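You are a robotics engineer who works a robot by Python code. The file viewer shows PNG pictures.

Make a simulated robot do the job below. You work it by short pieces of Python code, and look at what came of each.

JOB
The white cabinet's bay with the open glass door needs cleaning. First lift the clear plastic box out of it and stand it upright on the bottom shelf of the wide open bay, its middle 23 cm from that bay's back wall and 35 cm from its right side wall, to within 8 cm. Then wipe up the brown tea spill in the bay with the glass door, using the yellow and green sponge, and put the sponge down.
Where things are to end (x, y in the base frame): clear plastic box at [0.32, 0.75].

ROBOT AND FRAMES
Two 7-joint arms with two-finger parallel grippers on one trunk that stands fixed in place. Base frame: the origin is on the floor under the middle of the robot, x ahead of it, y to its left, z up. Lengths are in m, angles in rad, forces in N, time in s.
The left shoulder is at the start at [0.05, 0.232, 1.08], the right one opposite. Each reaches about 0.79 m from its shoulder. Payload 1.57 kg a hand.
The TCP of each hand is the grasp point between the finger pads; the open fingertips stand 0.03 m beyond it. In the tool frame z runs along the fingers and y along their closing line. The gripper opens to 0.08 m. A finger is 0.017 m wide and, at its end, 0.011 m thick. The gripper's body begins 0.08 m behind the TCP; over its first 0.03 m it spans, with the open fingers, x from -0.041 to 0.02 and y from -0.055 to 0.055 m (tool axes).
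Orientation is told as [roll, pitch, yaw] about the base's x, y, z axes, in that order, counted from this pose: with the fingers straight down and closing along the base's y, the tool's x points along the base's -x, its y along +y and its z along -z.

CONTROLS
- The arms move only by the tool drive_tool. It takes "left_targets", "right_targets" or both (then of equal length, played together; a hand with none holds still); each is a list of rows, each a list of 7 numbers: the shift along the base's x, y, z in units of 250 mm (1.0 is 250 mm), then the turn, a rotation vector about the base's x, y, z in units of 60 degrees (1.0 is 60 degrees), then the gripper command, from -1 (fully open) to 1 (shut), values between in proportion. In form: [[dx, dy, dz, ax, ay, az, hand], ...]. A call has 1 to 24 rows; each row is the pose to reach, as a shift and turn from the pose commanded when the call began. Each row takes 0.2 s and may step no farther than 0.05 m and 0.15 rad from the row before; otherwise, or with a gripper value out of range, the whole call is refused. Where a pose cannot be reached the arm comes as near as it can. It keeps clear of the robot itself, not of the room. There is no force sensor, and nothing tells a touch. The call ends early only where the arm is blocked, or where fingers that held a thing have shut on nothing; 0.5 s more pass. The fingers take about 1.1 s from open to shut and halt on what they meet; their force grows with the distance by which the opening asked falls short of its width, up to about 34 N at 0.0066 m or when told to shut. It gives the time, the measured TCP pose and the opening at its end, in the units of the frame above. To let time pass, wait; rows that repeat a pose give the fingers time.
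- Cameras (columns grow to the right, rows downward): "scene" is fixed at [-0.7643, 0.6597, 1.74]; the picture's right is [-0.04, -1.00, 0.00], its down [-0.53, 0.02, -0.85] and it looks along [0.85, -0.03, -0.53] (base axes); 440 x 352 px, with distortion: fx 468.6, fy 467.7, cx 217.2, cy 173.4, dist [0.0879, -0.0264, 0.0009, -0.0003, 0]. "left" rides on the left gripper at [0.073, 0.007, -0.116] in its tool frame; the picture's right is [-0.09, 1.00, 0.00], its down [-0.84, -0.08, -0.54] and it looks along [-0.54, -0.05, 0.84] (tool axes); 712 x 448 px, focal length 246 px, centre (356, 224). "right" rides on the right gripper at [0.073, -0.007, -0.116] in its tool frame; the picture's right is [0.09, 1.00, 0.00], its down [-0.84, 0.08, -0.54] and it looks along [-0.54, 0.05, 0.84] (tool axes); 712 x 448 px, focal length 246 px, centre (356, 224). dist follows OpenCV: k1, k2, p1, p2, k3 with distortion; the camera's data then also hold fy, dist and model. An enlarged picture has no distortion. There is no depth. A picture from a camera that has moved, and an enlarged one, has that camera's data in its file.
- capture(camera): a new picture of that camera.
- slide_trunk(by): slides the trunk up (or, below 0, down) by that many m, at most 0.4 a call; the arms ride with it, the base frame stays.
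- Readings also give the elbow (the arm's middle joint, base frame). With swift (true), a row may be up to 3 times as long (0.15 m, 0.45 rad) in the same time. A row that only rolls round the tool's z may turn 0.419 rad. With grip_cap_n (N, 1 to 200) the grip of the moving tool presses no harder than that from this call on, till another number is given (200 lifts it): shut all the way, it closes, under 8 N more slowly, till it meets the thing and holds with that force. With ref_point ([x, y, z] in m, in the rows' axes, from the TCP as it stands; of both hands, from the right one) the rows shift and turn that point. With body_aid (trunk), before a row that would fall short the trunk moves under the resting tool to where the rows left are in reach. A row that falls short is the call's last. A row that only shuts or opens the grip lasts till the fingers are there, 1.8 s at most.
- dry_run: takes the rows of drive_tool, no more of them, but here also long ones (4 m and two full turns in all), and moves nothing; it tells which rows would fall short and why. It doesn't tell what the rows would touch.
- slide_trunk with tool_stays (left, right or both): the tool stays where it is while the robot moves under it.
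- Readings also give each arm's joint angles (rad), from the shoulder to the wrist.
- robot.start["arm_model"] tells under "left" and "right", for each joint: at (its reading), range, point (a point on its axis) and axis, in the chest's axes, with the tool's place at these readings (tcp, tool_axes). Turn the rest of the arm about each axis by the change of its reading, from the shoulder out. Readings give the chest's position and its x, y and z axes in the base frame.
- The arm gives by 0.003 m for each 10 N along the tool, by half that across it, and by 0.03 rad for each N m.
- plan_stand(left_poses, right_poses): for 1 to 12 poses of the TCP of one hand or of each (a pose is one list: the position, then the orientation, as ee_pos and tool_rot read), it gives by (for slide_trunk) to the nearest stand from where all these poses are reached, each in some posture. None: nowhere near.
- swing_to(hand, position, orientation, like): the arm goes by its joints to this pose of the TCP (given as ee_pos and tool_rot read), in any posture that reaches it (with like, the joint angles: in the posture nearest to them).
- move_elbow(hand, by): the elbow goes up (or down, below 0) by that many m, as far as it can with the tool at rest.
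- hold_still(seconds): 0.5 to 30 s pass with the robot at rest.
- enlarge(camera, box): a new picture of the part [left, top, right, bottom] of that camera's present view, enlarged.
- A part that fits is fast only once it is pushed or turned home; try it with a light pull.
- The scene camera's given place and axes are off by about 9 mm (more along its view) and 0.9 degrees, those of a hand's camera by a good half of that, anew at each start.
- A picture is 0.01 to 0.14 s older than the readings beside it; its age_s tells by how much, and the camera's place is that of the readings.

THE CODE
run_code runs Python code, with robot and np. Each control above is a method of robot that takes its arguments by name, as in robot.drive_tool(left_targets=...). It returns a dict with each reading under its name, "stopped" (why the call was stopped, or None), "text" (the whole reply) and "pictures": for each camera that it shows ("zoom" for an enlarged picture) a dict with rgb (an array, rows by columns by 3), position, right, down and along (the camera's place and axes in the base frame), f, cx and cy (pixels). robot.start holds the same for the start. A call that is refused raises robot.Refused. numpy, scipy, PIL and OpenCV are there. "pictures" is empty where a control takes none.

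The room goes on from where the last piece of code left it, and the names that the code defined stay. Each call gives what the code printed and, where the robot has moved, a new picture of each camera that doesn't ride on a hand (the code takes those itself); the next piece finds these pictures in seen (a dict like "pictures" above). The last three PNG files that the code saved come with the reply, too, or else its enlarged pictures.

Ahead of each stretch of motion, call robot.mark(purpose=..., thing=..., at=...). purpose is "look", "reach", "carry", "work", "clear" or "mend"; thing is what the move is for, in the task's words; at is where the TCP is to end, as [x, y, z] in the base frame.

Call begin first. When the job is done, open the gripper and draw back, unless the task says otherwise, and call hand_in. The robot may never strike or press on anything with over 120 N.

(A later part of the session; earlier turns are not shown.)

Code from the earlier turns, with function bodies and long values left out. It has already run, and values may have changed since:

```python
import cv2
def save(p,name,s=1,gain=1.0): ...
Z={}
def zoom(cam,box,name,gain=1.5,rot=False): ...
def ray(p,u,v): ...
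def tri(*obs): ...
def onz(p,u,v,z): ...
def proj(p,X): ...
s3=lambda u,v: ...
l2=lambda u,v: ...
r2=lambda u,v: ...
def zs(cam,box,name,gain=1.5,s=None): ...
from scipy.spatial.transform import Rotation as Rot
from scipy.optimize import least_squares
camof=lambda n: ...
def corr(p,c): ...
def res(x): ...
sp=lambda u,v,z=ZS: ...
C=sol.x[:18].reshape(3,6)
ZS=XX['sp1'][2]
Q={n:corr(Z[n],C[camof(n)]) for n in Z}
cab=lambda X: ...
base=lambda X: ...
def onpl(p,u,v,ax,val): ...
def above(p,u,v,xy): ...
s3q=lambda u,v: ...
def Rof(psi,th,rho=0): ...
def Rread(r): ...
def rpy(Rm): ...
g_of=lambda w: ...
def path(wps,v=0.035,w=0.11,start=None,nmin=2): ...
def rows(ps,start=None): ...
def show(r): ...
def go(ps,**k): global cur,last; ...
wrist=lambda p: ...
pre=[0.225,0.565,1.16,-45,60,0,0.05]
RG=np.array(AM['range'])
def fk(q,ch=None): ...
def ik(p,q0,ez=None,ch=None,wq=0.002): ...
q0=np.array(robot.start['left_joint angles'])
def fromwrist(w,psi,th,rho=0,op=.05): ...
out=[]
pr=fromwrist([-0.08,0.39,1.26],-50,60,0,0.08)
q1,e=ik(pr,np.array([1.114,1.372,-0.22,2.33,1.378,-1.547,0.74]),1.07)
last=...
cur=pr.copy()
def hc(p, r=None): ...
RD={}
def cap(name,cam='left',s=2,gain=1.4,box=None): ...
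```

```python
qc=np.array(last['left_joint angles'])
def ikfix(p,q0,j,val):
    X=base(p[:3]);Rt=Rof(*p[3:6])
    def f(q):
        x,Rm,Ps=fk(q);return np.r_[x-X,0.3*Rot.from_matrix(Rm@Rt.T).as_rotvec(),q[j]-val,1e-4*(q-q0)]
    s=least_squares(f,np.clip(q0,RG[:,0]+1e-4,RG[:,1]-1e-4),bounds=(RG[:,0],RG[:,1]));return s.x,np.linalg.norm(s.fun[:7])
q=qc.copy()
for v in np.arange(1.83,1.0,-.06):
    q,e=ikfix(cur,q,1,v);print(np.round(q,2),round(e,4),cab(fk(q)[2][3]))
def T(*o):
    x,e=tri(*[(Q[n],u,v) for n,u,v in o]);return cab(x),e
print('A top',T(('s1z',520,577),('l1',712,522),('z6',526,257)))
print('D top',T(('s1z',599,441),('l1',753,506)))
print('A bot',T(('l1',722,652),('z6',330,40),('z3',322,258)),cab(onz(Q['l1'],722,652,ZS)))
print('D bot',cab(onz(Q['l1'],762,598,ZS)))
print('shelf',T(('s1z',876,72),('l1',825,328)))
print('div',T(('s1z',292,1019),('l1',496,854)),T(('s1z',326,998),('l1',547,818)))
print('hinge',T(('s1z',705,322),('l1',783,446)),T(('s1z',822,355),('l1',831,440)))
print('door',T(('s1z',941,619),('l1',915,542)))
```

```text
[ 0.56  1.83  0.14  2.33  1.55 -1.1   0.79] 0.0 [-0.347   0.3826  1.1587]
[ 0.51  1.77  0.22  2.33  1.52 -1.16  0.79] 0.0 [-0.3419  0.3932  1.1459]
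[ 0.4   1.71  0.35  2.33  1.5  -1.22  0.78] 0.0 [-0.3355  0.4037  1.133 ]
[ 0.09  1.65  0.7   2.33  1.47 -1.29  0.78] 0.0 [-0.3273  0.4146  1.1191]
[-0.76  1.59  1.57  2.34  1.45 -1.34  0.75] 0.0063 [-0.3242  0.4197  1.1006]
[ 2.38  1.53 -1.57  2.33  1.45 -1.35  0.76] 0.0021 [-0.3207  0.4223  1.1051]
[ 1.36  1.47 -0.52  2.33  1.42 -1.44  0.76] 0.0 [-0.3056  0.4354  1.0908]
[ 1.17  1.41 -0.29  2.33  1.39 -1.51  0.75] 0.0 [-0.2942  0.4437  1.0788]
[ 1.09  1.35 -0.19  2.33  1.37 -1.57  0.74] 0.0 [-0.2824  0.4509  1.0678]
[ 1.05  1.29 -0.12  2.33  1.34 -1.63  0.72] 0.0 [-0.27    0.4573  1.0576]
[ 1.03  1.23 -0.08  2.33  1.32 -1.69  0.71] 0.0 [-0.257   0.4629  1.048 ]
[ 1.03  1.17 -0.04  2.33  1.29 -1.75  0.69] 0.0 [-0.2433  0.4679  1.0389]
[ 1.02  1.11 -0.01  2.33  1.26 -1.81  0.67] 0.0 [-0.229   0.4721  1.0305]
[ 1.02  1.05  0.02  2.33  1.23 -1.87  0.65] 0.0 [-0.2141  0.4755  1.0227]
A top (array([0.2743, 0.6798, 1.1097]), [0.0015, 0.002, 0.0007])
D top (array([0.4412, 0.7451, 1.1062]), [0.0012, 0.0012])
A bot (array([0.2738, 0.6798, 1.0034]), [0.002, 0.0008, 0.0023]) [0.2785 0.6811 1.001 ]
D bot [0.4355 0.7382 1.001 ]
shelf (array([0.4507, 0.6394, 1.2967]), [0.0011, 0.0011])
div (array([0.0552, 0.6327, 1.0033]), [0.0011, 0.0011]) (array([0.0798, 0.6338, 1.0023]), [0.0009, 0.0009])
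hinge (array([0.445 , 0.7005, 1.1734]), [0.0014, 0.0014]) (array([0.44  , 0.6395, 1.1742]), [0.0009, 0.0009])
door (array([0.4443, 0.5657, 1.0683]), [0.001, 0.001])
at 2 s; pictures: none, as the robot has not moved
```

```python
def boxpts(lo,hi,n=(3,3,3)):
    return np.array(np.meshgrid(*[np.linspace(l,h_,k) for l,h_,k in zip(lo,hi,n)])).reshape(3,-1).T
def handpts(op):
    d={}
    d['fing']=np.vstack([boxpts([-.0085,s*op/2,-.08],[.0085,s*(op/2+.012),.03],(2,2,10)) for s in(1,-1)])
    d['body']=boxpts([-.041,-.055,-.11],[.02,.055,-.08],(4,7,2))
    d['motor']=boxpts([-.041,-.04,-.16],[.03,.04,-.11],(4,4,3))
    cr=np.array([[-.09,1,0],[-.84,-.08,-.54],[-.54,-.05,.84]])
    d['cam']=np.array([.073,.007,-.116])+boxpts([-.018,-.018,-.03],[.018,.018,.004])@cr
    return d
OB={'counter':([-1.2,.596,0],[.45,1,1.001]),'div':([.056,.633,1],[.081,1,2]),'rwall':([.443,.22,1],[.5,1,2]),'nshelf':([.06,.639,1.296],[.45,1,1.32]),'wshelf':([-.72,.639,1.396],[.06,1,1.42]),'back':([-1,.986,1],[.5,1.1,2]),'ldiv':([-.745,.633,1],[-.72,1,2])}
def sd(Pp,lo,hi):
    d=np.maximum(np.array(lo)-Pp,Pp-np.array(hi));return np.linalg.norm(np.maximum(d,0),axis=1)+np.minimum(d.max(1),0)
def clear(x,Rm,el=None,op=.08,extra=None,skip=()):
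    parts={k:(cab(x+v@Rm.T),0) for k,v in handpts(op).items()}
    w=x-.21*Rm[:,2];parts['wrist']=(cab(np.linspace(w,w+.05*Rm[:,2],3)),.035)
    if el is not None:parts['fore']=(cab(np.linspace(w,el,20)),np.linspace(.033,.044,20))
    if extra is not None:parts['held']=(cab(x+extra@Rm.T),0)
    return sorted((round(float((sd(pp,*OB[o])-r).min()),3),k,o) for k,(pp,r) in parts.items() for o in OB if (k,o) not in skip)
for w,psi,th in(([.096,.436,1.265],-45,60),([.096,.42,1.265],-55,65),([.13,.42,1.26],-55,65)):
  pr=fromwrist(w,psi,th);print(pr)
  for ez in(1.02,1.06,1.1,1.15,1.2,1.25):
    q1,e=ik(pr,np.array([1.6,.85,-1,1.88,.94,-1.5,.85]),ez,wq=.0003)
    TT=[fk(qc+(q1-qc)*t) for t in np.linspace(0,1,25)];X=np.array([cab(t[0]) for t in TT])
    print(' ',ez,np.round(q1,2),round(e,4),min(clear(t[0],t[1],t[2][3])[0] for t in TT),'zmin %.3f len %.3f'%(X[:,2].min(),np.linalg.norm(np.diff(X,axis=0),axis=1).sum()))
```

```text
[  0.2246   0.5646   1.16   -45.      60.       0.       0.05  ]
  1.02 [ 1.26  0.51 -0.41  1.88  0.57 -1.84  0.52] 0.0 (-0.011, 'fing', 'div') zmin 1.142 len 0.270
  1.06 [ 1.41  0.71 -0.67  1.88  0.78 -1.69  0.71] 0.0 (-0.012, 'fing', 'div') zmin 1.137 len 0.258
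  1.1 [ 1.6   0.84 -0.95  1.88  0.92 -1.54  0.84] 0.0 (-0.008, 'fing', 'div') zmin 1.134 len 0.248
  1.15 [ 1.91  0.93 -1.35  1.88  1.06 -1.36  0.96] 0.0 (0.002, 'fing', 'div') zmin 1.131 len 0.236
  1.2 [ 2.25  0.93 -1.79  1.88  1.18 -1.17  1.05] 0.0 (0.018, 'fing', 'div') zmin 1.127 len 0.232
  1.25 [ 2.56  0.84 -2.19  1.88  1.3  -0.96  1.13] 0.0 (0.035, 'fing', 'div') zmin 1.123 len 0.265
[  0.2519   0.5292   1.1763 -55.      65.       0.       0.05  ]
  1.02 [ 1.27  0.49 -0.42  1.92  0.66 -1.73  0.49] 0.0 (-0.007, 'fing', 'div') zmin 1.150 len 0.277
  1.06 [ 1.41  0.69 -0.67  1.92  0.84 -1.57  0.67] 0.0 (-0.002, 'fing', 'div') zmin 1.147 len 0.267
  1.1 [ 1.6   0.83 -0.94  1.92  0.96 -1.41  0.79] 0.0 (0.004, 'fing', 'div') zmin 1.146 len 0.259
  1.15 [ 1.9   0.92 -1.33  1.92  1.07 -1.23  0.91] 0.0 (0.014, 'fing', 'div') zmin 1.144 len 0.249
  1.2 [ 2.24  0.92 -1.75  1.92  1.17 -1.03  1.01] 0.0 (0.026, 'fing', 'div') zmin 1.143 len 0.240
  1.25 [ 2.56  0.84 -2.15  1.92  1.26 -0.83  1.11] 0.0 (0.039, 'fing', 'div') zmin 1.141 len 0.263
[  0.2859   0.5292   1.1713 -55.      65.       0.       0.05  ]
  1.02 [ 1.28  0.42 -0.47  1.83  0.58 -1.68  0.48] 0.0 (-0.01, 'fing', 'div') zmin 1.145 len 0.323
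  1.06 [ 1.42  0.6  -0.72  1.83  0.76 -1.54  0.67] 0.0 (-0.006, 'fing', 'div') zmin 1.142 len 0.312
  1.1 [ 1.6   0.73 -0.98  1.83  0.89 -1.39  0.8 ] 0.0 (-0.001, 'fing', 'div') zmin 1.141 len 0.302
  1.15 [ 1.87  0.81 -1.33  1.83  1.02 -1.22  0.93] 0.0 (0.007, 'fing', 'div') zmin 1.140 len 0.290
  1.2 [ 2.16  0.82 -1.71  1.83  1.12 -1.04  1.04] 0.0 (0.02, 'fing', 'div') zmin 1.138 len 0.278
  1.25 [ 2.45  0.75 -2.08  1.83  1.22 -0.84  1.14] 0.0 (0.033, 'fing', 'div') zmin 1.137 len 0.292
at 2 s; pictures: none, as the robot has not moved
```

```python
tail=[[0.37,0.72,1.15,-68,70,0,.05],[0.343,0.712,1.085,-68,52,0,.05]]
for w in([-.08,.42,1.20],[-.06,.44,1.20],[-.05,.45,1.17],[-.09,.46,1.22],[-.1,.45,1.19],[-.03,.42,1.16],[-.12,.42,1.22],[-.05,.42,1.13]):
  for psi,th in((-50,60),(-60,85)):
    mid=fromwrist(w,psi,th)
    t=robot.dry_run(left_targets=rows([mid,pre]+tail))['text']
    print(w,psi,th,mid[:3],t[:110])
```

```text
[-0.08, 0.42, 1.2] -50 60 [0.0593 0.5369 1.095 ] every row is in reach
[-0.08, 0.42, 1.2] -60 85 [0.1012 0.5246 1.1817] every row is in reach
[-0.06, 0.44, 1.2] -50 60 [0.0793 0.5569 1.095 ] left hand would fall short: row 3, 4 (row 3: joint 1, 2 at its end (1 is at the shoulder); short by 0.024 m an
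[-0.06, 0.44, 1.2] -60 85 [0.1212 0.5446 1.1817] every row is in reach
[-0.05, 0.45, 1.17] -50 60 [0.0893 0.5669 1.065 ] left hand would fall short: row 3, 4 (row 3: joint 1, 2 at its end (1 is at the shoulder); short by 0.025 m an
[-0.05, 0.45, 1.17] -60 85 [0.1312 0.5546 1.1517] every row is in reach
[-0.09, 0.46, 1.22] -50 60 [0.0493 0.5769 1.115 ] every row is in reach
[-0.09, 0.46, 1.22] -60 85 [0.0912 0.5646 1.2017] every row is in reach
[-0.1, 0.45, 1.19] -50 60 [0.0393 0.5669 1.085 ] every row is in reach
[-0.1, 0.45, 1.19] -60 85 [0.0812 0.5546 1.1717] every row is in reach
[-0.03, 0.42, 1.16] -50 60 [0.1093 0.5369 1.055 ] left hand would fall short: row 3, 4 (row 3: joint 1, 2 at its end (1 is at the shoulder); short by 0.025 m an
[-0.03, 0.42, 1.16] -60 85 [0.1512 0.5246 1.1417] left hand would fall short: row 3, 4 (row 3: joint 1, 2 at its end (1 is at the shoulder); short by 0.025 m an
[-0.12, 0.42, 1.22] -50 60 [0.0193 0.5369 1.115 ] every row is in reach
[-0.12, 0.42, 1.22] -60 85 [0.0612 0.5246 1.2017] every row is in reach
[-0.05, 0.42, 1.13] -50 60 [0.0893 0.5369 1.025 ] every row is in reach
[-0.05, 0.42, 1.13] -60 85 [0.1312 0.5246 1.1117] every row is in reach
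at 2 s; pictures: scene
```

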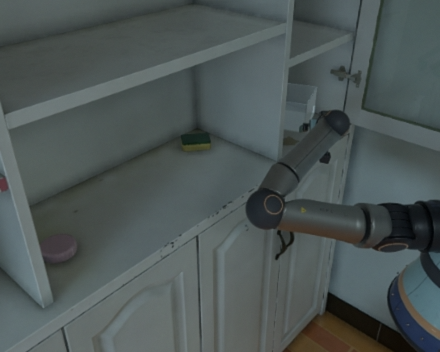

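```python
A=np.array([0.2743,0.680]);wd=np.array([0.934,0.356])
onwall=lambda s,z,th,op=.04,n=0:np.r_[A+s*wd+n*np.array([-wd[1],wd[0]]),z,-69,th,0,op]
gr=onwall(.075,1.085,52);en=onwall(.09,1.147,69)
pre2=[0.325,0.615,1.16,-67,72,0,.04]
for w,th in(([-.08,.42,1.20],82),([-.07,.43,1.205],80),([-.075,.425,1.215],78),([-.085,.43,1.21],80)):
    mid=fromwrist(w,-58,th,0,.065)
    ps=path([mid,pre2]);print(len(ps),mid[:3],robot.dry_run(left_targets=rows(list(ps)+[en,gr]))['text'][:100],min(clear(base(p[:3]),Rof(*p[3:6]))[0] for p in ps))
for p in(pre2,en,gr,gr+[0,0,.02,0,0,0,0],gr+[-.02,-.02,.02,0,0,0,0],gr+[-.035,-.08,.02,0,0,0,0]):
  for ez in(1.08,1.15,1.22):
    q,e=ik(p,np.array([1.6,.4,-1,.6,1.1,-1.1,-.3]),ez,wq=.0003);print(np.round(q,2),round(e,4),wrist(p),clear(base(p[:3]),Rof(*p[3:6]),fk(q)[2][3],.04)[:3])
```

```text
13 [0.0964 0.5302 1.1708] every row is in reach (0.044, 'fing', 'div')
12 [0.1054 0.5396 1.1685] every row is in reach (0.041, 'fing', 'div')
12 [0.0992 0.5339 1.1713] every row is in reach (0.043, 'fing', 'div')
13 [0.0904 0.5396 1.1735] every row is in reach (0.033, 'fing', 'div')
[ 1.51  0.75 -0.98  1.48  1.1  -0.9   0.33] 0.0 [0.1412 0.537  1.2249] [(0.063, 'motor', 'nshelf'), (0.064, 'body', 'nshelf'), (0.07, 'fore', 'div')]
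[ 1.89  0.83 -1.57  1.48  1.3  -0.63  0.48] 0.0 [0.1412 0.537  1.2249] [(0.063, 'motor', 'nshelf'), (0.064, 'body', 'nshelf'), (0.071, 'fore', 'div')]
[ 2.27  0.75 -2.16  1.48  1.52 -0.35  0.58] 0.0 [0.1412 0.537  1.2249] [(0.063, 'motor', 'nshelf'), (0.064, 'body', 'nshelf'), (0.075, 'fore', 'div')]
[ 1.5   0.35 -0.45  0.73  1.01 -1.02 -0.39] 0.0 [0.1753 0.6418 1.2223] [(0.026, 'fore', 'div'), (0.039, 'wrist', 'nshelf'), (0.041, 'fore', 'nshelf')]
[ 1.83  0.54 -1.57  0.73  1.95 -0.66 -0.35] 0.0 [0.1753 0.6418 1.2223] [(0.015, 'fore', 'div'), (0.039, 'wrist', 'nshelf'), (0.041, 'fore', 'nshelf')]
[ 2.08  0.45 -2.32  0.73  2.86 -0.49 -0.68] 0.0001 [0.1753 0.6418 1.2223] [(0.02, 'fore', 'div'), (0.039, 'wrist', 'nshelf'), (0.041, 'fore', 'nshelf')]
[ 1.52  0.21 -0.12  0.59  0.59 -1.3  -0.48] 0.0 [0.1899 0.6474 1.2143] [(0.041, 'fore', 'div'), (0.047, 'wrist', 'nshelf'), (0.049, 'fore', 'nshelf')]
[ 1.82  0.45 -1.61  0.59  1.91 -0.93 -0.34] 0.0 [0.1899 0.6474 1.2143] [(0.024, 'fore', 'div'), (0.047, 'wrist', 'nshelf'), (0.049, 'fore', 'nshelf')]
[ 2.05  0.35 -2.5   0.6   2.86 -0.76 -0.57] 0.0001 [0.1899 0.6474 1.2143] [(0.031, 'fore', 'div'), (0.047, 'wrist', 'nshelf'), (0.049, 'fore', 'nshelf')]
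[ 1.59  0.18 -0.04  0.51  0.5  -1.31 -0.51] 0.0002 [0.1899 0.6474 1.2343] [(0.027, 'wrist', 'nshelf'), (0.029, 'fore', 'nshelf'), (0.043, 'fore', 'div')]
[ 1.8   0.41 -1.41  0.51  1.74 -1.02 -0.36] 0.0 [0.1899 0.6474 1.2343] [(0.027, 'wrist', 'nshelf'), (0.028, 'fore', 'div'), (0.029, 'fore', 'nshelf')]
[ 2.05  0.32 -2.49  0.51  2.86 -0.83 -0.57] 0.0001 [0.1899 0.6474 1.2343] [(0.027, 'wrist', 'nshelf'), (0.029, 'fore', 'nshelf'), (0.034, 'fore', 'div')]
[ 1.5   0.42 -0.57  0.85  1.   -1.31 -0.24] 0.0 [0.1699 0.6274 1.2343] [(0.026, 'fore', 'div'), (0.028, 'wrist', 'nshelf'), (0.03, 'fore', 'nshelf')]
[ 1.83  0.59 -1.51  0.85  1.74 -0.97 -0.16] 0.0 [0.1699 0.6274 1.2343] [(0.018, 'fore', 'div'), (0.028, 'wrist', 'nshelf'), (0.03, 'fore', 'nshelf')]
[ 2.16  0.48 -2.36  0.85  2.57 -0.71 -0.39] 0.0 [0.1699 0.6274 1.2343] [(0.025, 'fore', 'div'), (0.028, 'wrist', 'nshelf'), (0.03, 'fore', 'nshelf')]
[ 1.51  0.65 -0.9   1.28  1.21 -1.26  0.1 ] 0.0 [0.1549 0.5674 1.2343] [(0.051, 'fore', 'div'), (0.06, 'wrist', 'nshelf'), (0.061, 'motor', 'nshelf')]
[ 1.87  0.75 -1.53  1.28  1.59 -0.96  0.16] 0.0 [0.1549 0.5674 1.2343] [(0.05, 'fore', 'div'), (0.06, 'wrist', 'nshelf'), (0.061, 'motor', 'nshelf')]
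[ 2.22  0.67 -2.16  1.28  2.03 -0.68  0.06] 0.0 [0.1549 0.5674 1.2343] [(0.054, 'fore', 'div'), (0.06, 'wrist', 'nshelf'), (0.061, 'motor', 'nshelf')]
at 2 s; pictures: scene
```

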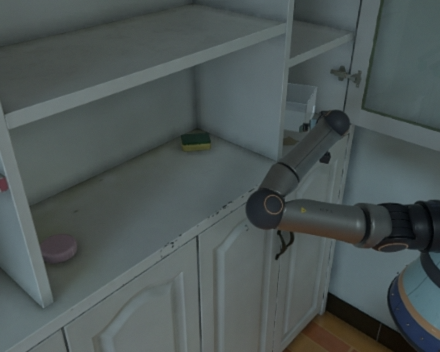

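```python
mid=fromwrist([-.078,.422,1.208],-58,80,0,.065)
go(path([mid,pre2]))
cap('s2','scene',3,box=[250,40,390,200]);cap('l2')
print(robot.dry_run(left_targets=rows([en,gr]))['text'])
```

```text
stopped None t 5.0 tcp [0.324  0.6148 1.1593] cmd [  0.325   0.615   1.16  -67.     72.      0.      0.04 ] rot err [ 0.0792 -0.0513 -0.01  ]
open 0.0401 q [1.356, 0.644, -0.7, 1.484, 0.976, -1.049, 0.23] elbow [-0.0757  0.4888  1.0469] wrist [0.1401 0.5367 1.2239] chest [-0.0004, -0.0001, 1.0822]
every row is in reach
at 5 s; pictures: scene, s2.png, l2.png
```

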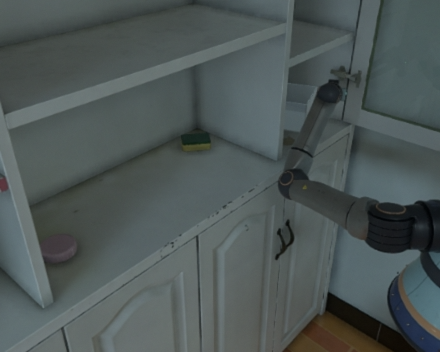

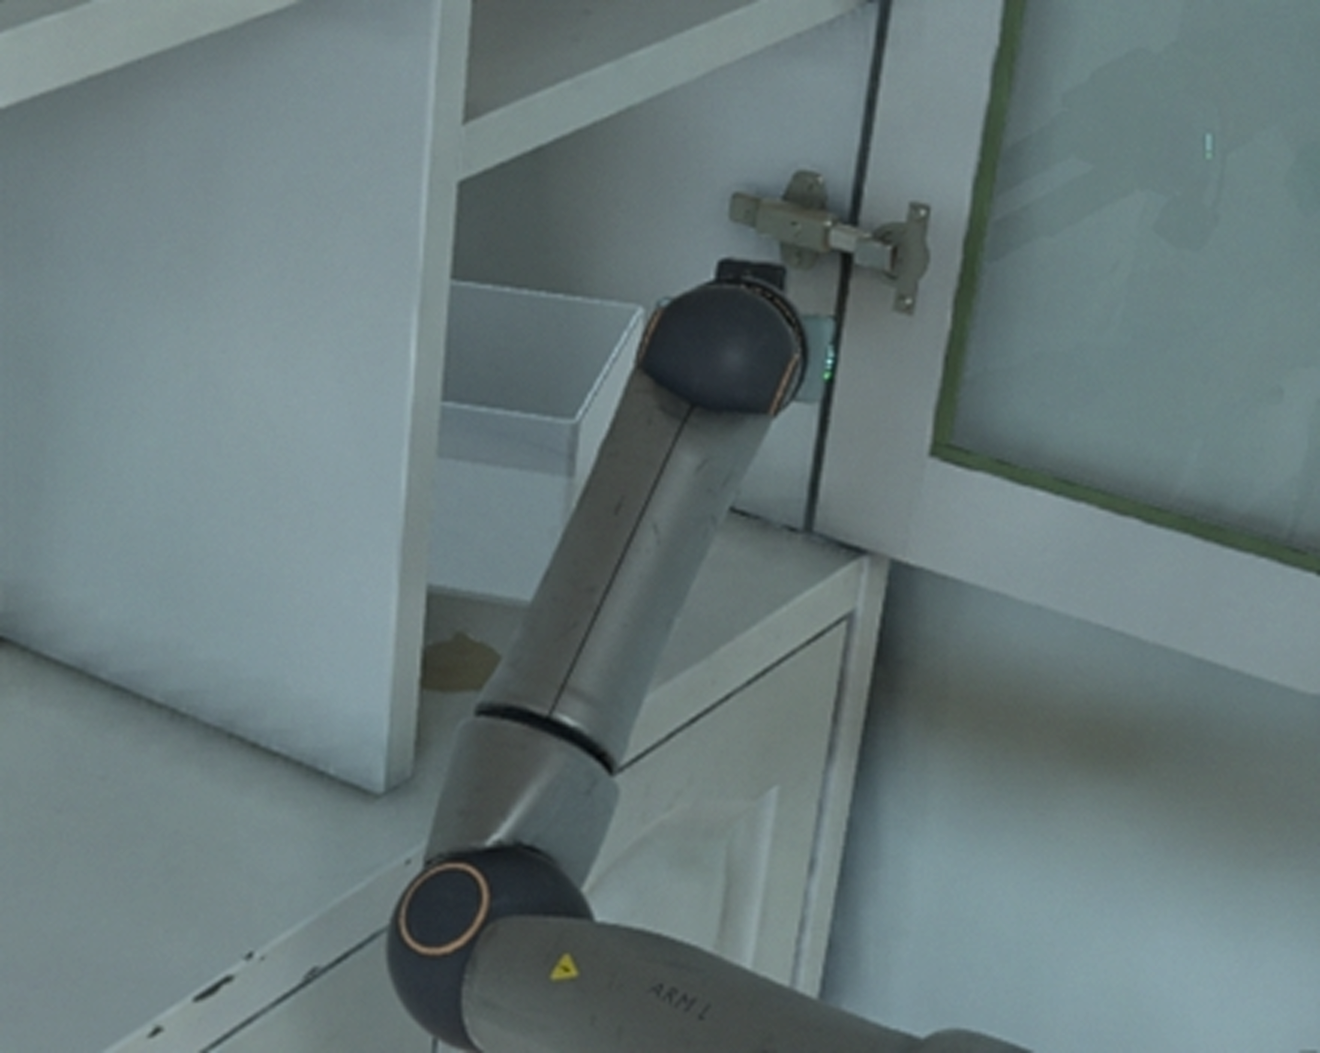

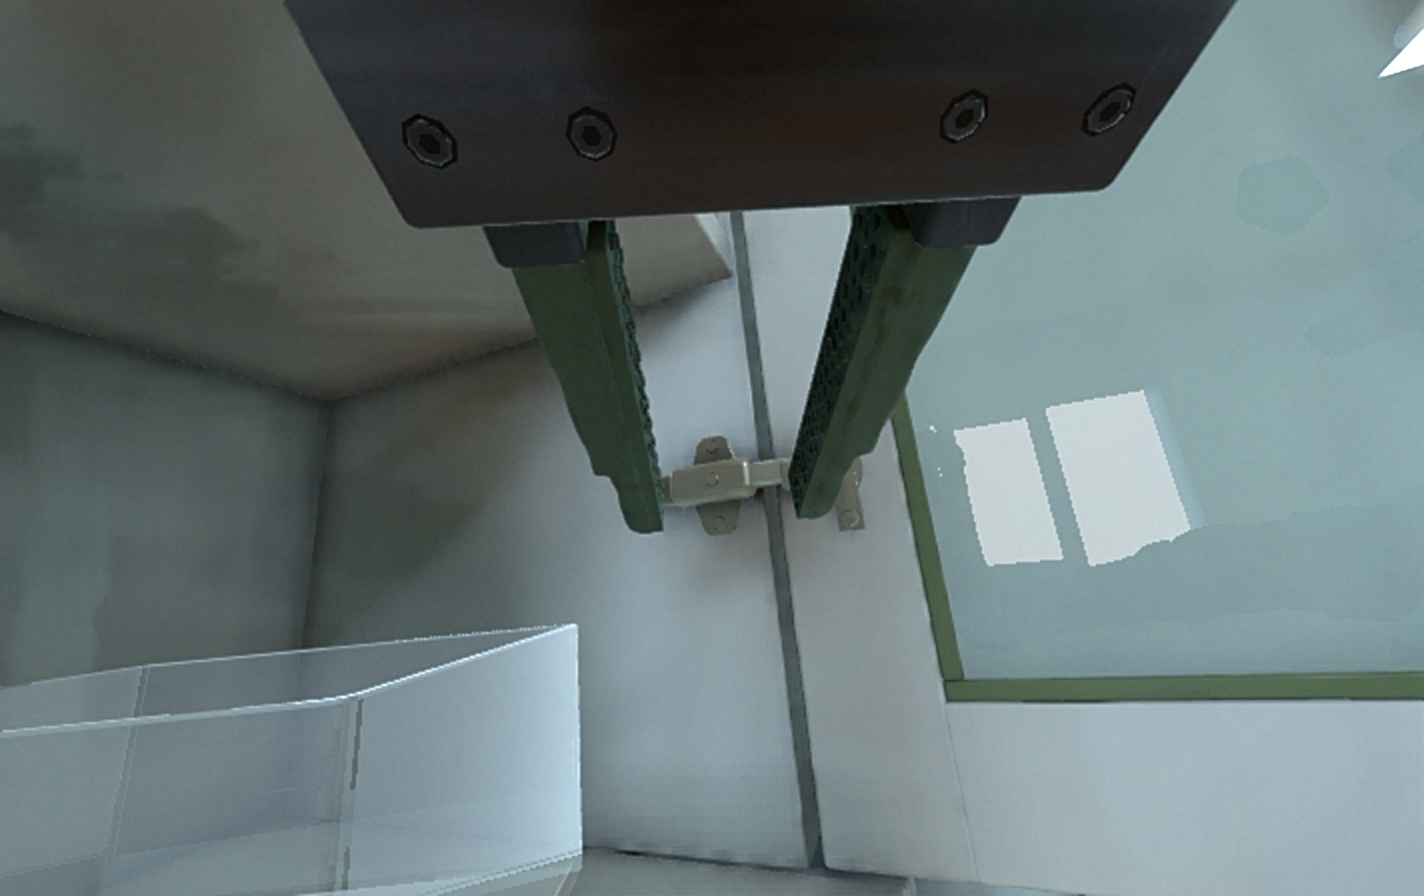

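```python
print('A top',T(('l2',355,697),('l1',712,522)),T(('l2',355,697),('l1',712,522),('s1z',520,577),('z6',526,257)))
print('D top',T(('l2',577,625),('l1',753,506)),T(('l2',577,625),('s1z',599,441)),'D bot',cab(onz(Q['l2'],581,868,ZS)))
print('C top',T(('l2',145,666),('z6',422,439)))
Rm=Rread(last);x=np.array(last['left_ee_pos'])
for t in([-.041,0,-.08],[-.041,0,-.11],[-.05,0,-.14],[-.06,0,-.15],[0,0,-.21]):print(t,proj(Q['s2'],x+Rm@np.array(t)))
print('tips',proj(Q['l2'],[x+Rm@np.array([.0085,s*.02,.03]) for s in(1,-1)]),proj(Z['l2'],[x+Rm@np.array([.0085,s*.02,.03]) for s in(1,-1)]))
ps=path([onwall(.087,1.150,70,n=-.012),onwall(.084,1.130,64),gr],v=.022,w=.07)
for p in ps:
    Rm=Rof(*p[3:6]);tips=cab(base(p[:3])+np.array([[.0085,.02,.03],[.0085,.032,.03],[.0085,-.02,.03],[.073,0,-.116]])@Rm.T)
    print(p[:5],'n',(tips[:3,:2]-A)@np.array([-wd[1],wd[0]]),'z %.3f'%tips[0,2],'cam s %.3f'%((tips[3,:2]-A)@wd),clear(base(p[:3]),Rm,base([0,.46,1.08]),.04)[0])
```

```text
A top (array([0.2703, 0.6747, 1.1107]), [0.0013, 0.0013]) (array([0.2741, 0.6798, 1.1101]), [0.0011, 0.0023, 0.0014, 0.0002])
D top (array([0.3807, 0.7044, 1.1128]), [0.0009, 0.0009]) (array([0.432 , 0.7414, 1.1097]), [0.0001, 0.0001]) D bot [0.4299 0.7407 1.001 ]
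C top (array([0.3502, 0.9505, 1.1091]), [0.0012, 0.0012])
[-0.041, 0, -0.08] [[755.475  256.9856]]
[-0.041, 0, -0.11] [[749.9487 258.7543]]
[-0.05, 0, -0.14] [[747.505 240.436]]
[-0.06, 0, -0.15] [[749.2599 218.3079]]
[0, 0, -0.21] [[714.3586 360.5178]]
tips [[658.7331 535.0461]
 [784.22   523.7654]] [[647.4827 530.8856]
 [771.4563 520.0821]]
[  0.3293   0.6223   1.16   -67.2009  71.9934] n [-0.0526 -0.0406 -0.0926] z 1.143 cam s -0.102 (0.058, 'motor', 'nshelf')
[  0.3374   0.6371   1.1596 -67.6082  71.9335] n [-0.0419 -0.0299 -0.0818] z 1.142 cam s -0.089 (0.051, 'motor', 'nshelf')
[  0.3463   0.6553   1.1586 -68.0999  71.7494] n [-0.0283 -0.0163 -0.0683] z 1.141 cam s -0.074 (0.048, 'motor', 'nshelf')
[  0.3539   0.6739   1.1566 -68.5727  71.3641] n [-0.0138 -0.0018 -0.0537] z 1.139 cam s -0.061 (0.045, 'fore', 'div')
[  0.3592   0.693    1.1526 -68.9488  70.5453] n [ 0.002   0.014  -0.0379] z 1.135 cam s -0.050 (0.036, 'fore', 'div')
[  0.3572   0.7064   1.1422 -69.      67.7073] n [ 0.0152  0.0272 -0.0248] z 1.123 cam s -0.048 (0.029, 'fore', 'div')
[  0.3528   0.7099   1.13   -69.      64.0111] n [ 0.02    0.032  -0.0199] z 1.109 cam s -0.052 (0.026, 'fore', 'div')
[  0.3496   0.7098   1.1168 -69.      60.3156] n [ 0.0211  0.0331 -0.0189] z 1.095 cam s -0.056 (0.026, 'fore', 'div')
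[  0.3468   0.7092   1.1031 -69.      56.6198] n [ 0.0215  0.0335 -0.0185] z 1.079 cam s -0.059 (0.027, 'fore', 'div')
[  0.345    0.7078   1.0911 -69.      53.5399] n [ 0.0208  0.0328 -0.0192] z 1.066 cam s -0.061 (0.029, 'fore', 'div')
[  0.3443   0.7067   1.085  -69.      52.    ] n [ 0.02    0.032  -0.0199] z 1.060 cam s -0.061 (0.03, 'fore', 'div')
at 5 s; pictures: none, as the robot has not moved
```

```python
gr=onwall(.075,1.085,52,n=.001)
go(path([onwall(.087,1.150,70,n=-.012),onwall(.084,1.130,64,n=.001),gr],v=.024,w=.075))
cap('s3','scene',3,box=[250,40,390,200]);cap('l3')
```

```text
stopped None t 7.4 tcp [0.3434 0.7075 1.0854] cmd [  0.344    0.7076   1.085  -69.      52.       0.       0.04  ] rot err [0.0668 0.1219 0.0138]
open 0.0401 q [1.595, 0.374, -0.752, 0.599, 1.152, -1.162, -0.349] elbow [0.002  0.4612 1.1024] wrist [0.1892 0.648  1.2149] chest [-0.0004, -0.0001, 1.0822]
at 7 s; pictures: scene, s3.png, l3.png
```

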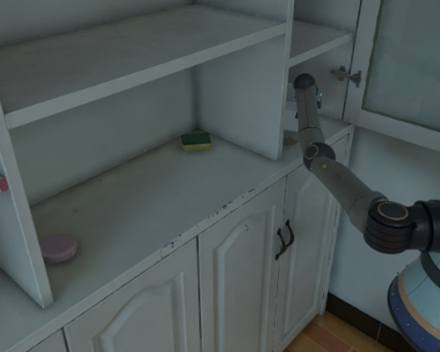

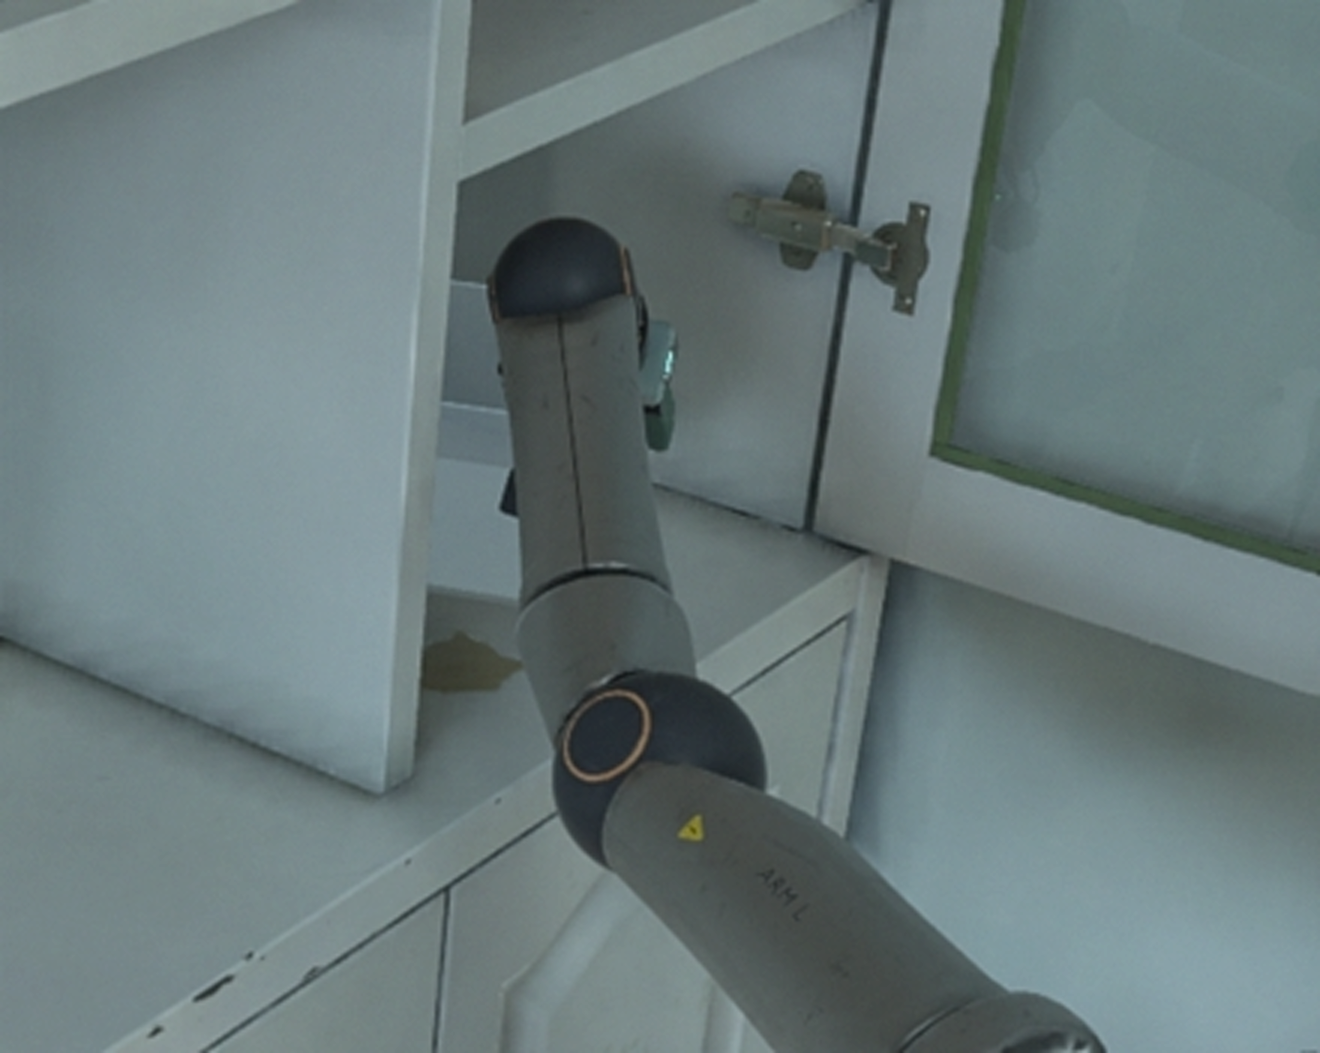

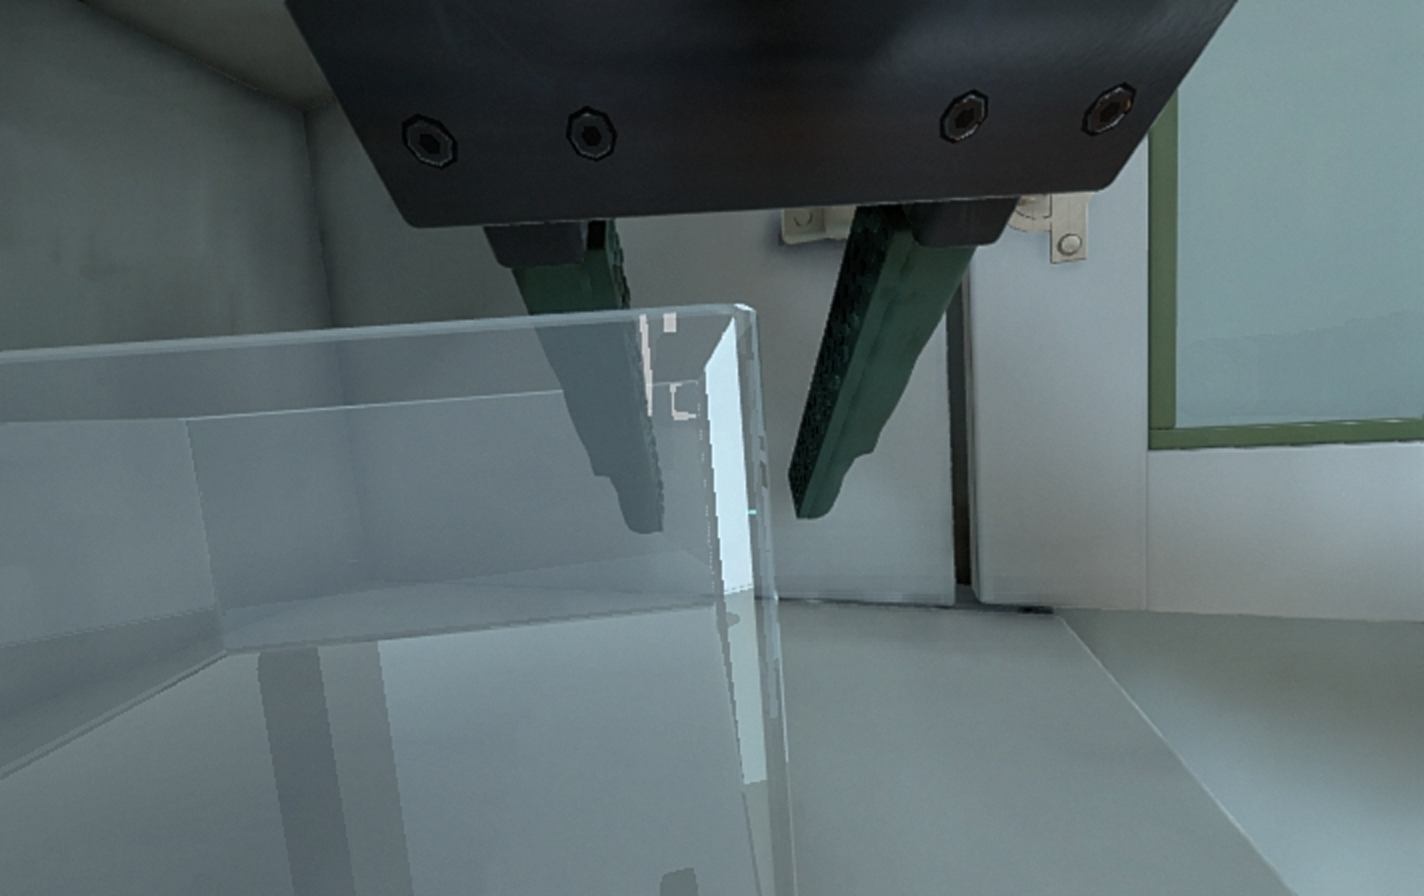

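```python
cs=np.array([[.274,.680],[.432,.741],[.350,.951],[.192,.890]])
bp=np.array([np.r_[cs[i]+(cs[(i+1)%4]-cs[i])*t,z] for i in range(4) for t in np.linspace(0,1,14) for z in(1.001,1.11)])
held=(base(bp)-base(cur[:3]))@Rof(*cur[3:6]);hcen=(base(np.r_[cs.mean(0),1.001])-base(cur[:3]))@Rof(*cur[3:6])
tgt=cab([.32,.75,1.001]);pl=tgt-cab(Rof(0,52)@hcen);print(tgt,pl)
lift=np.array([.333,.694,1.104,-69,52,0,0])
def chk(wps,st,v=.036,w=.1,pr=False):
    ps=path(wps,start=st,v=v,w=w);q=np.array(last['left_joint angles']);m=[]
    for p in ps:
        q,e=ik(p,q);c=clear(base(p[:3]),Rof(*p[3:6]),fk(q)[2][3],0,held,[('held','counter')]);m.append(c[0])
        if pr:print(p[:5],np.round(q,2),round(e,4),'ez %.2f'%fk(q)[2][3][2],c[0])
    print(len(ps),sorted(m)[:3],robot.dry_run(left_targets=rows([st]+list(ps)[-23:]))['text'][:200]);return ps
wp=[[.315,.60,1.112,-64,52,0,0],[.285,.475,1.118,-46,52,0,0],[.20,.405,1.12,-33,52,0,0],[.07,.46,1.12,-24,52,0,0],[-.06,.55,1.118,-15,52,0,0],[-.16,.69,1.112,-4,52,0,0],[pl[0],pl[1],1.097,0,52,0,0]]
ps=chk(wp,lift,pr=True)
```

```text
[-0.3041  0.7566  1.001 ] [-0.1919  0.7478  1.085 ]
[  0.3304   0.6793   1.1055 -68.6644  52.    ] [ 1.55  0.47 -0.76  0.88  1.13 -1.25 -0.17] 0.0 ez 1.09 (0.025, 'held', 'rwall')
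[  0.325    0.6499   1.1082 -67.3858  52.    ] [ 1.5   0.52 -0.76  1.1   1.09 -1.29  0.  ] 0.0 ez 1.08 (0.031, 'held', 'rwall')
[  0.3181   0.6147   1.111  -65.0998  52.    ] [ 1.46  0.57 -0.77  1.32  1.04 -1.36  0.19] 0.0 ez 1.07 (0.039, 'held', 'rwall')
[  0.311    0.5795   1.1132 -62.0592  52.    ] [ 1.44  0.59 -0.79  1.5   0.98 -1.43  0.38] 0.0 ez 1.06 (0.049, 'held', 'rwall')
[  0.3045   0.5442   1.1151 -57.3986  52.    ] [ 1.44  0.58 -0.81  1.65  0.9  -1.54  0.58] 0.0 ez 1.06 (0.038, 'held', 'div')
[  0.2968   0.5092   1.1167 -51.8142  52.    ] [ 1.46  0.54 -0.84  1.77  0.83 -1.68  0.77] 0.0 ez 1.07 (0.017, 'held', 'div')
[  0.2853   0.4757   1.118  -46.1198  52.    ] [ 1.49  0.49 -0.87  1.88  0.78 -1.83  0.94] 0.0 ez 1.07 (0.03, 'held', 'div')
[  0.2653   0.446    1.1189 -41.4754  52.    ] [ 1.51  0.45 -0.88  1.98  0.77 -1.99  1.09] 0.0 ez 1.08 (0.037, 'held', 'div')
[  0.2391   0.4214   1.1196 -37.524   52.    ] [ 1.69  0.52 -1.06  2.08  0.96 -2.01  1.35] 0.0 ez 1.12 (0.03, 'held', 'div')
[  0.2071   0.4057   1.12   -33.7282  52.    ] [ 1.86  0.58 -1.19  2.18  1.13 -2.01  1.55] 0.0 ez 1.16 (0.025, 'held', 'div')
[  0.1716   0.4097   1.12   -30.5386  52.    ] [ 1.95  0.68 -1.24  2.27  1.24 -2.01  1.63] 0.0 ez 1.18 (0.041, 'held', 'div')
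[  0.1383   0.4231   1.12   -28.2516  52.    ] [ 1.98  0.8  -1.24  2.34  1.29 -2.01  1.63] 0.0 ez 1.18 (0.053, 'held', 'div')
[  0.1064   0.4398   1.12   -26.3116  52.    ] [ 1.98  0.92 -1.21  2.39  1.32 -2.01  1.58] 0.0 ez 1.17 (0.058, 'held', 'div')
[  0.075    0.4573   1.12   -24.3397  52.    ] [ 1.98  1.06 -1.18  2.42  1.33 -1.99  1.52] 0.0 ez 1.15 (0.059, 'held', 'div')
[  0.0435   0.4747   1.1199 -22.2235  52.    ] [ 1.99  1.2  -1.16  2.45  1.34 -1.97  1.44] 0.0 ez 1.14 (0.058, 'held', 'div')
[  0.0127   0.4934   1.1195 -20.241   52.    ] [ 1.99  1.34 -1.15  2.45  1.34 -1.94  1.33] 0.0 ez 1.12 (0.052, 'held', 'div')
[ -0.0169   0.5137   1.119  -18.2842  52.    ] [ 1.98  1.47 -1.14  2.44  1.32 -1.89  1.22] 0.0 ez 1.11 (0.052, 'held', 'div')
[ -0.045    0.5362   1.1184 -16.2417  52.    ] [ 1.97  1.58 -1.15  2.4   1.29 -1.84  1.11] 0.0 ez 1.10 (0.075, 'held', 'div')
[ -0.0708   0.5612   1.1177 -14.0117  52.    ] [ 1.96  1.67 -1.17  2.35  1.25 -1.78  1.02] 0.0 ez 1.09 (0.093, 'fing', 'counter')
[ -0.0939   0.5888   1.1169 -11.7037  52.    ] [ 1.95  1.72 -1.19  2.27  1.2  -1.72  0.93] 0.0 ez 1.08 (0.091, 'fing', 'counter')
[-0.1148  0.6181  1.116  -9.3883 52.    ] [ 1.93  1.75 -1.21  2.18  1.16 -1.67  0.86] 0.0 ez 1.08 (0.09, 'fing', 'counter')
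[-0.1343  0.6483  1.1147 -7.0877 52.    ] [ 1.91  1.76 -1.23  2.08  1.11 -1.61  0.8 ] 0.0 ez 1.08 (0.089, 'fing', 'counter')
[-0.1532  0.6789  1.1128 -4.8165 52.    ] [ 1.89  1.75 -1.25  1.96  1.07 -1.55  0.75] 0.0 ez 1.08 (0.087, 'fing', 'counter')
[-0.1715  0.7095  1.1087 -2.6072 52.    ] [ 1.87  1.73 -1.28  1.84  1.04 -1.49  0.7 ] 0.0 ez 1.08 (0.083, 'fing', 'counter')
[-0.1853  0.735   1.1012 -0.8584 52.    ] [ 1.85  1.71 -1.3   1.74  1.01 -1.43  0.68] 0.0 ez 1.08 (0.075, 'fing', 'counter')
[-0.1919  0.7478  1.097   0.     52.    ] [ 1.84  1.7  -1.31  1.69  1.   -1.4   0.67] 0.0 ez 1.08 (0.071, 'fing', 'counter')
26 [(0.017, 'held', 'div'), (0.025, 'held', 'div'), (0.025, 'held', 'rwall')] every row is in reach
at 7 s; pictures: scene
```

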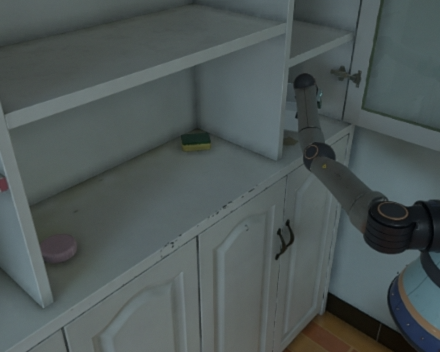

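```python
wp=[[.322,.60,1.112,-66,52,0,0],[.295,.465,1.118,-50,52,0,0],[.19,.388,1.12,-37,52,0,0],[.06,.455,1.12,-26,52,0,0],[-.06,.55,1.118,-16,52,0,0],[-.16,.69,1.112,-4,52,0,0],[pl[0],pl[1],1.097,0,52,0,0]]
ps=chk(wp,lift,v=.043)
g=cur.copy();g[6]=0
go([g])
robot.mark(purpose='carry',thing='clear plastic box',at=list(map(float,base(pl))))
go(path([[.342,.705,1.096,-69,52,0,0],lift],v=.012))
cap('s4','scene',3,box=[250,40,390,200]);cap('l4');cap('r4','right',2,box=[530,290,712,448])
```

```text
23 [(0.024, 'held', 'rwall'), (0.028, 'held', 'rwall'), (0.03, 'held', 'div')] every row is in reach
stopped None t 8.4 tcp [0.3432 0.7078 1.0853] cmd [  0.344    0.7076   1.085  -69.      52.       0.       0.    ] rot err [0.0668 0.1219 0.0138]
open 0.0025 q [1.595, 0.374, -0.752, 0.599, 1.152, -1.161, -0.349] elbow [0.002  0.4612 1.1024] wrist [0.189  0.6483 1.2148] chest [-0.0004, 0.0, 1.0822]
stopped None t 9.8 tcp [0.3326 0.6937 1.1042] cmd [  0.333   0.694   1.104 -69.     52.      0.      0.   ] rot err [-0.3528 -0.1632 -0.1026]
open 0.0025 q [1.581, 0.429, -0.747, 0.756, 1.141, -1.229, -0.25] elbow [-0.0145  0.4686  1.0984] wrist [0.1776 0.6355 1.2334] chest [-0.0001, 0.0001, 1.0822]
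at 10 s; pictures: scene, s4.png, l4.png, r4.png
```

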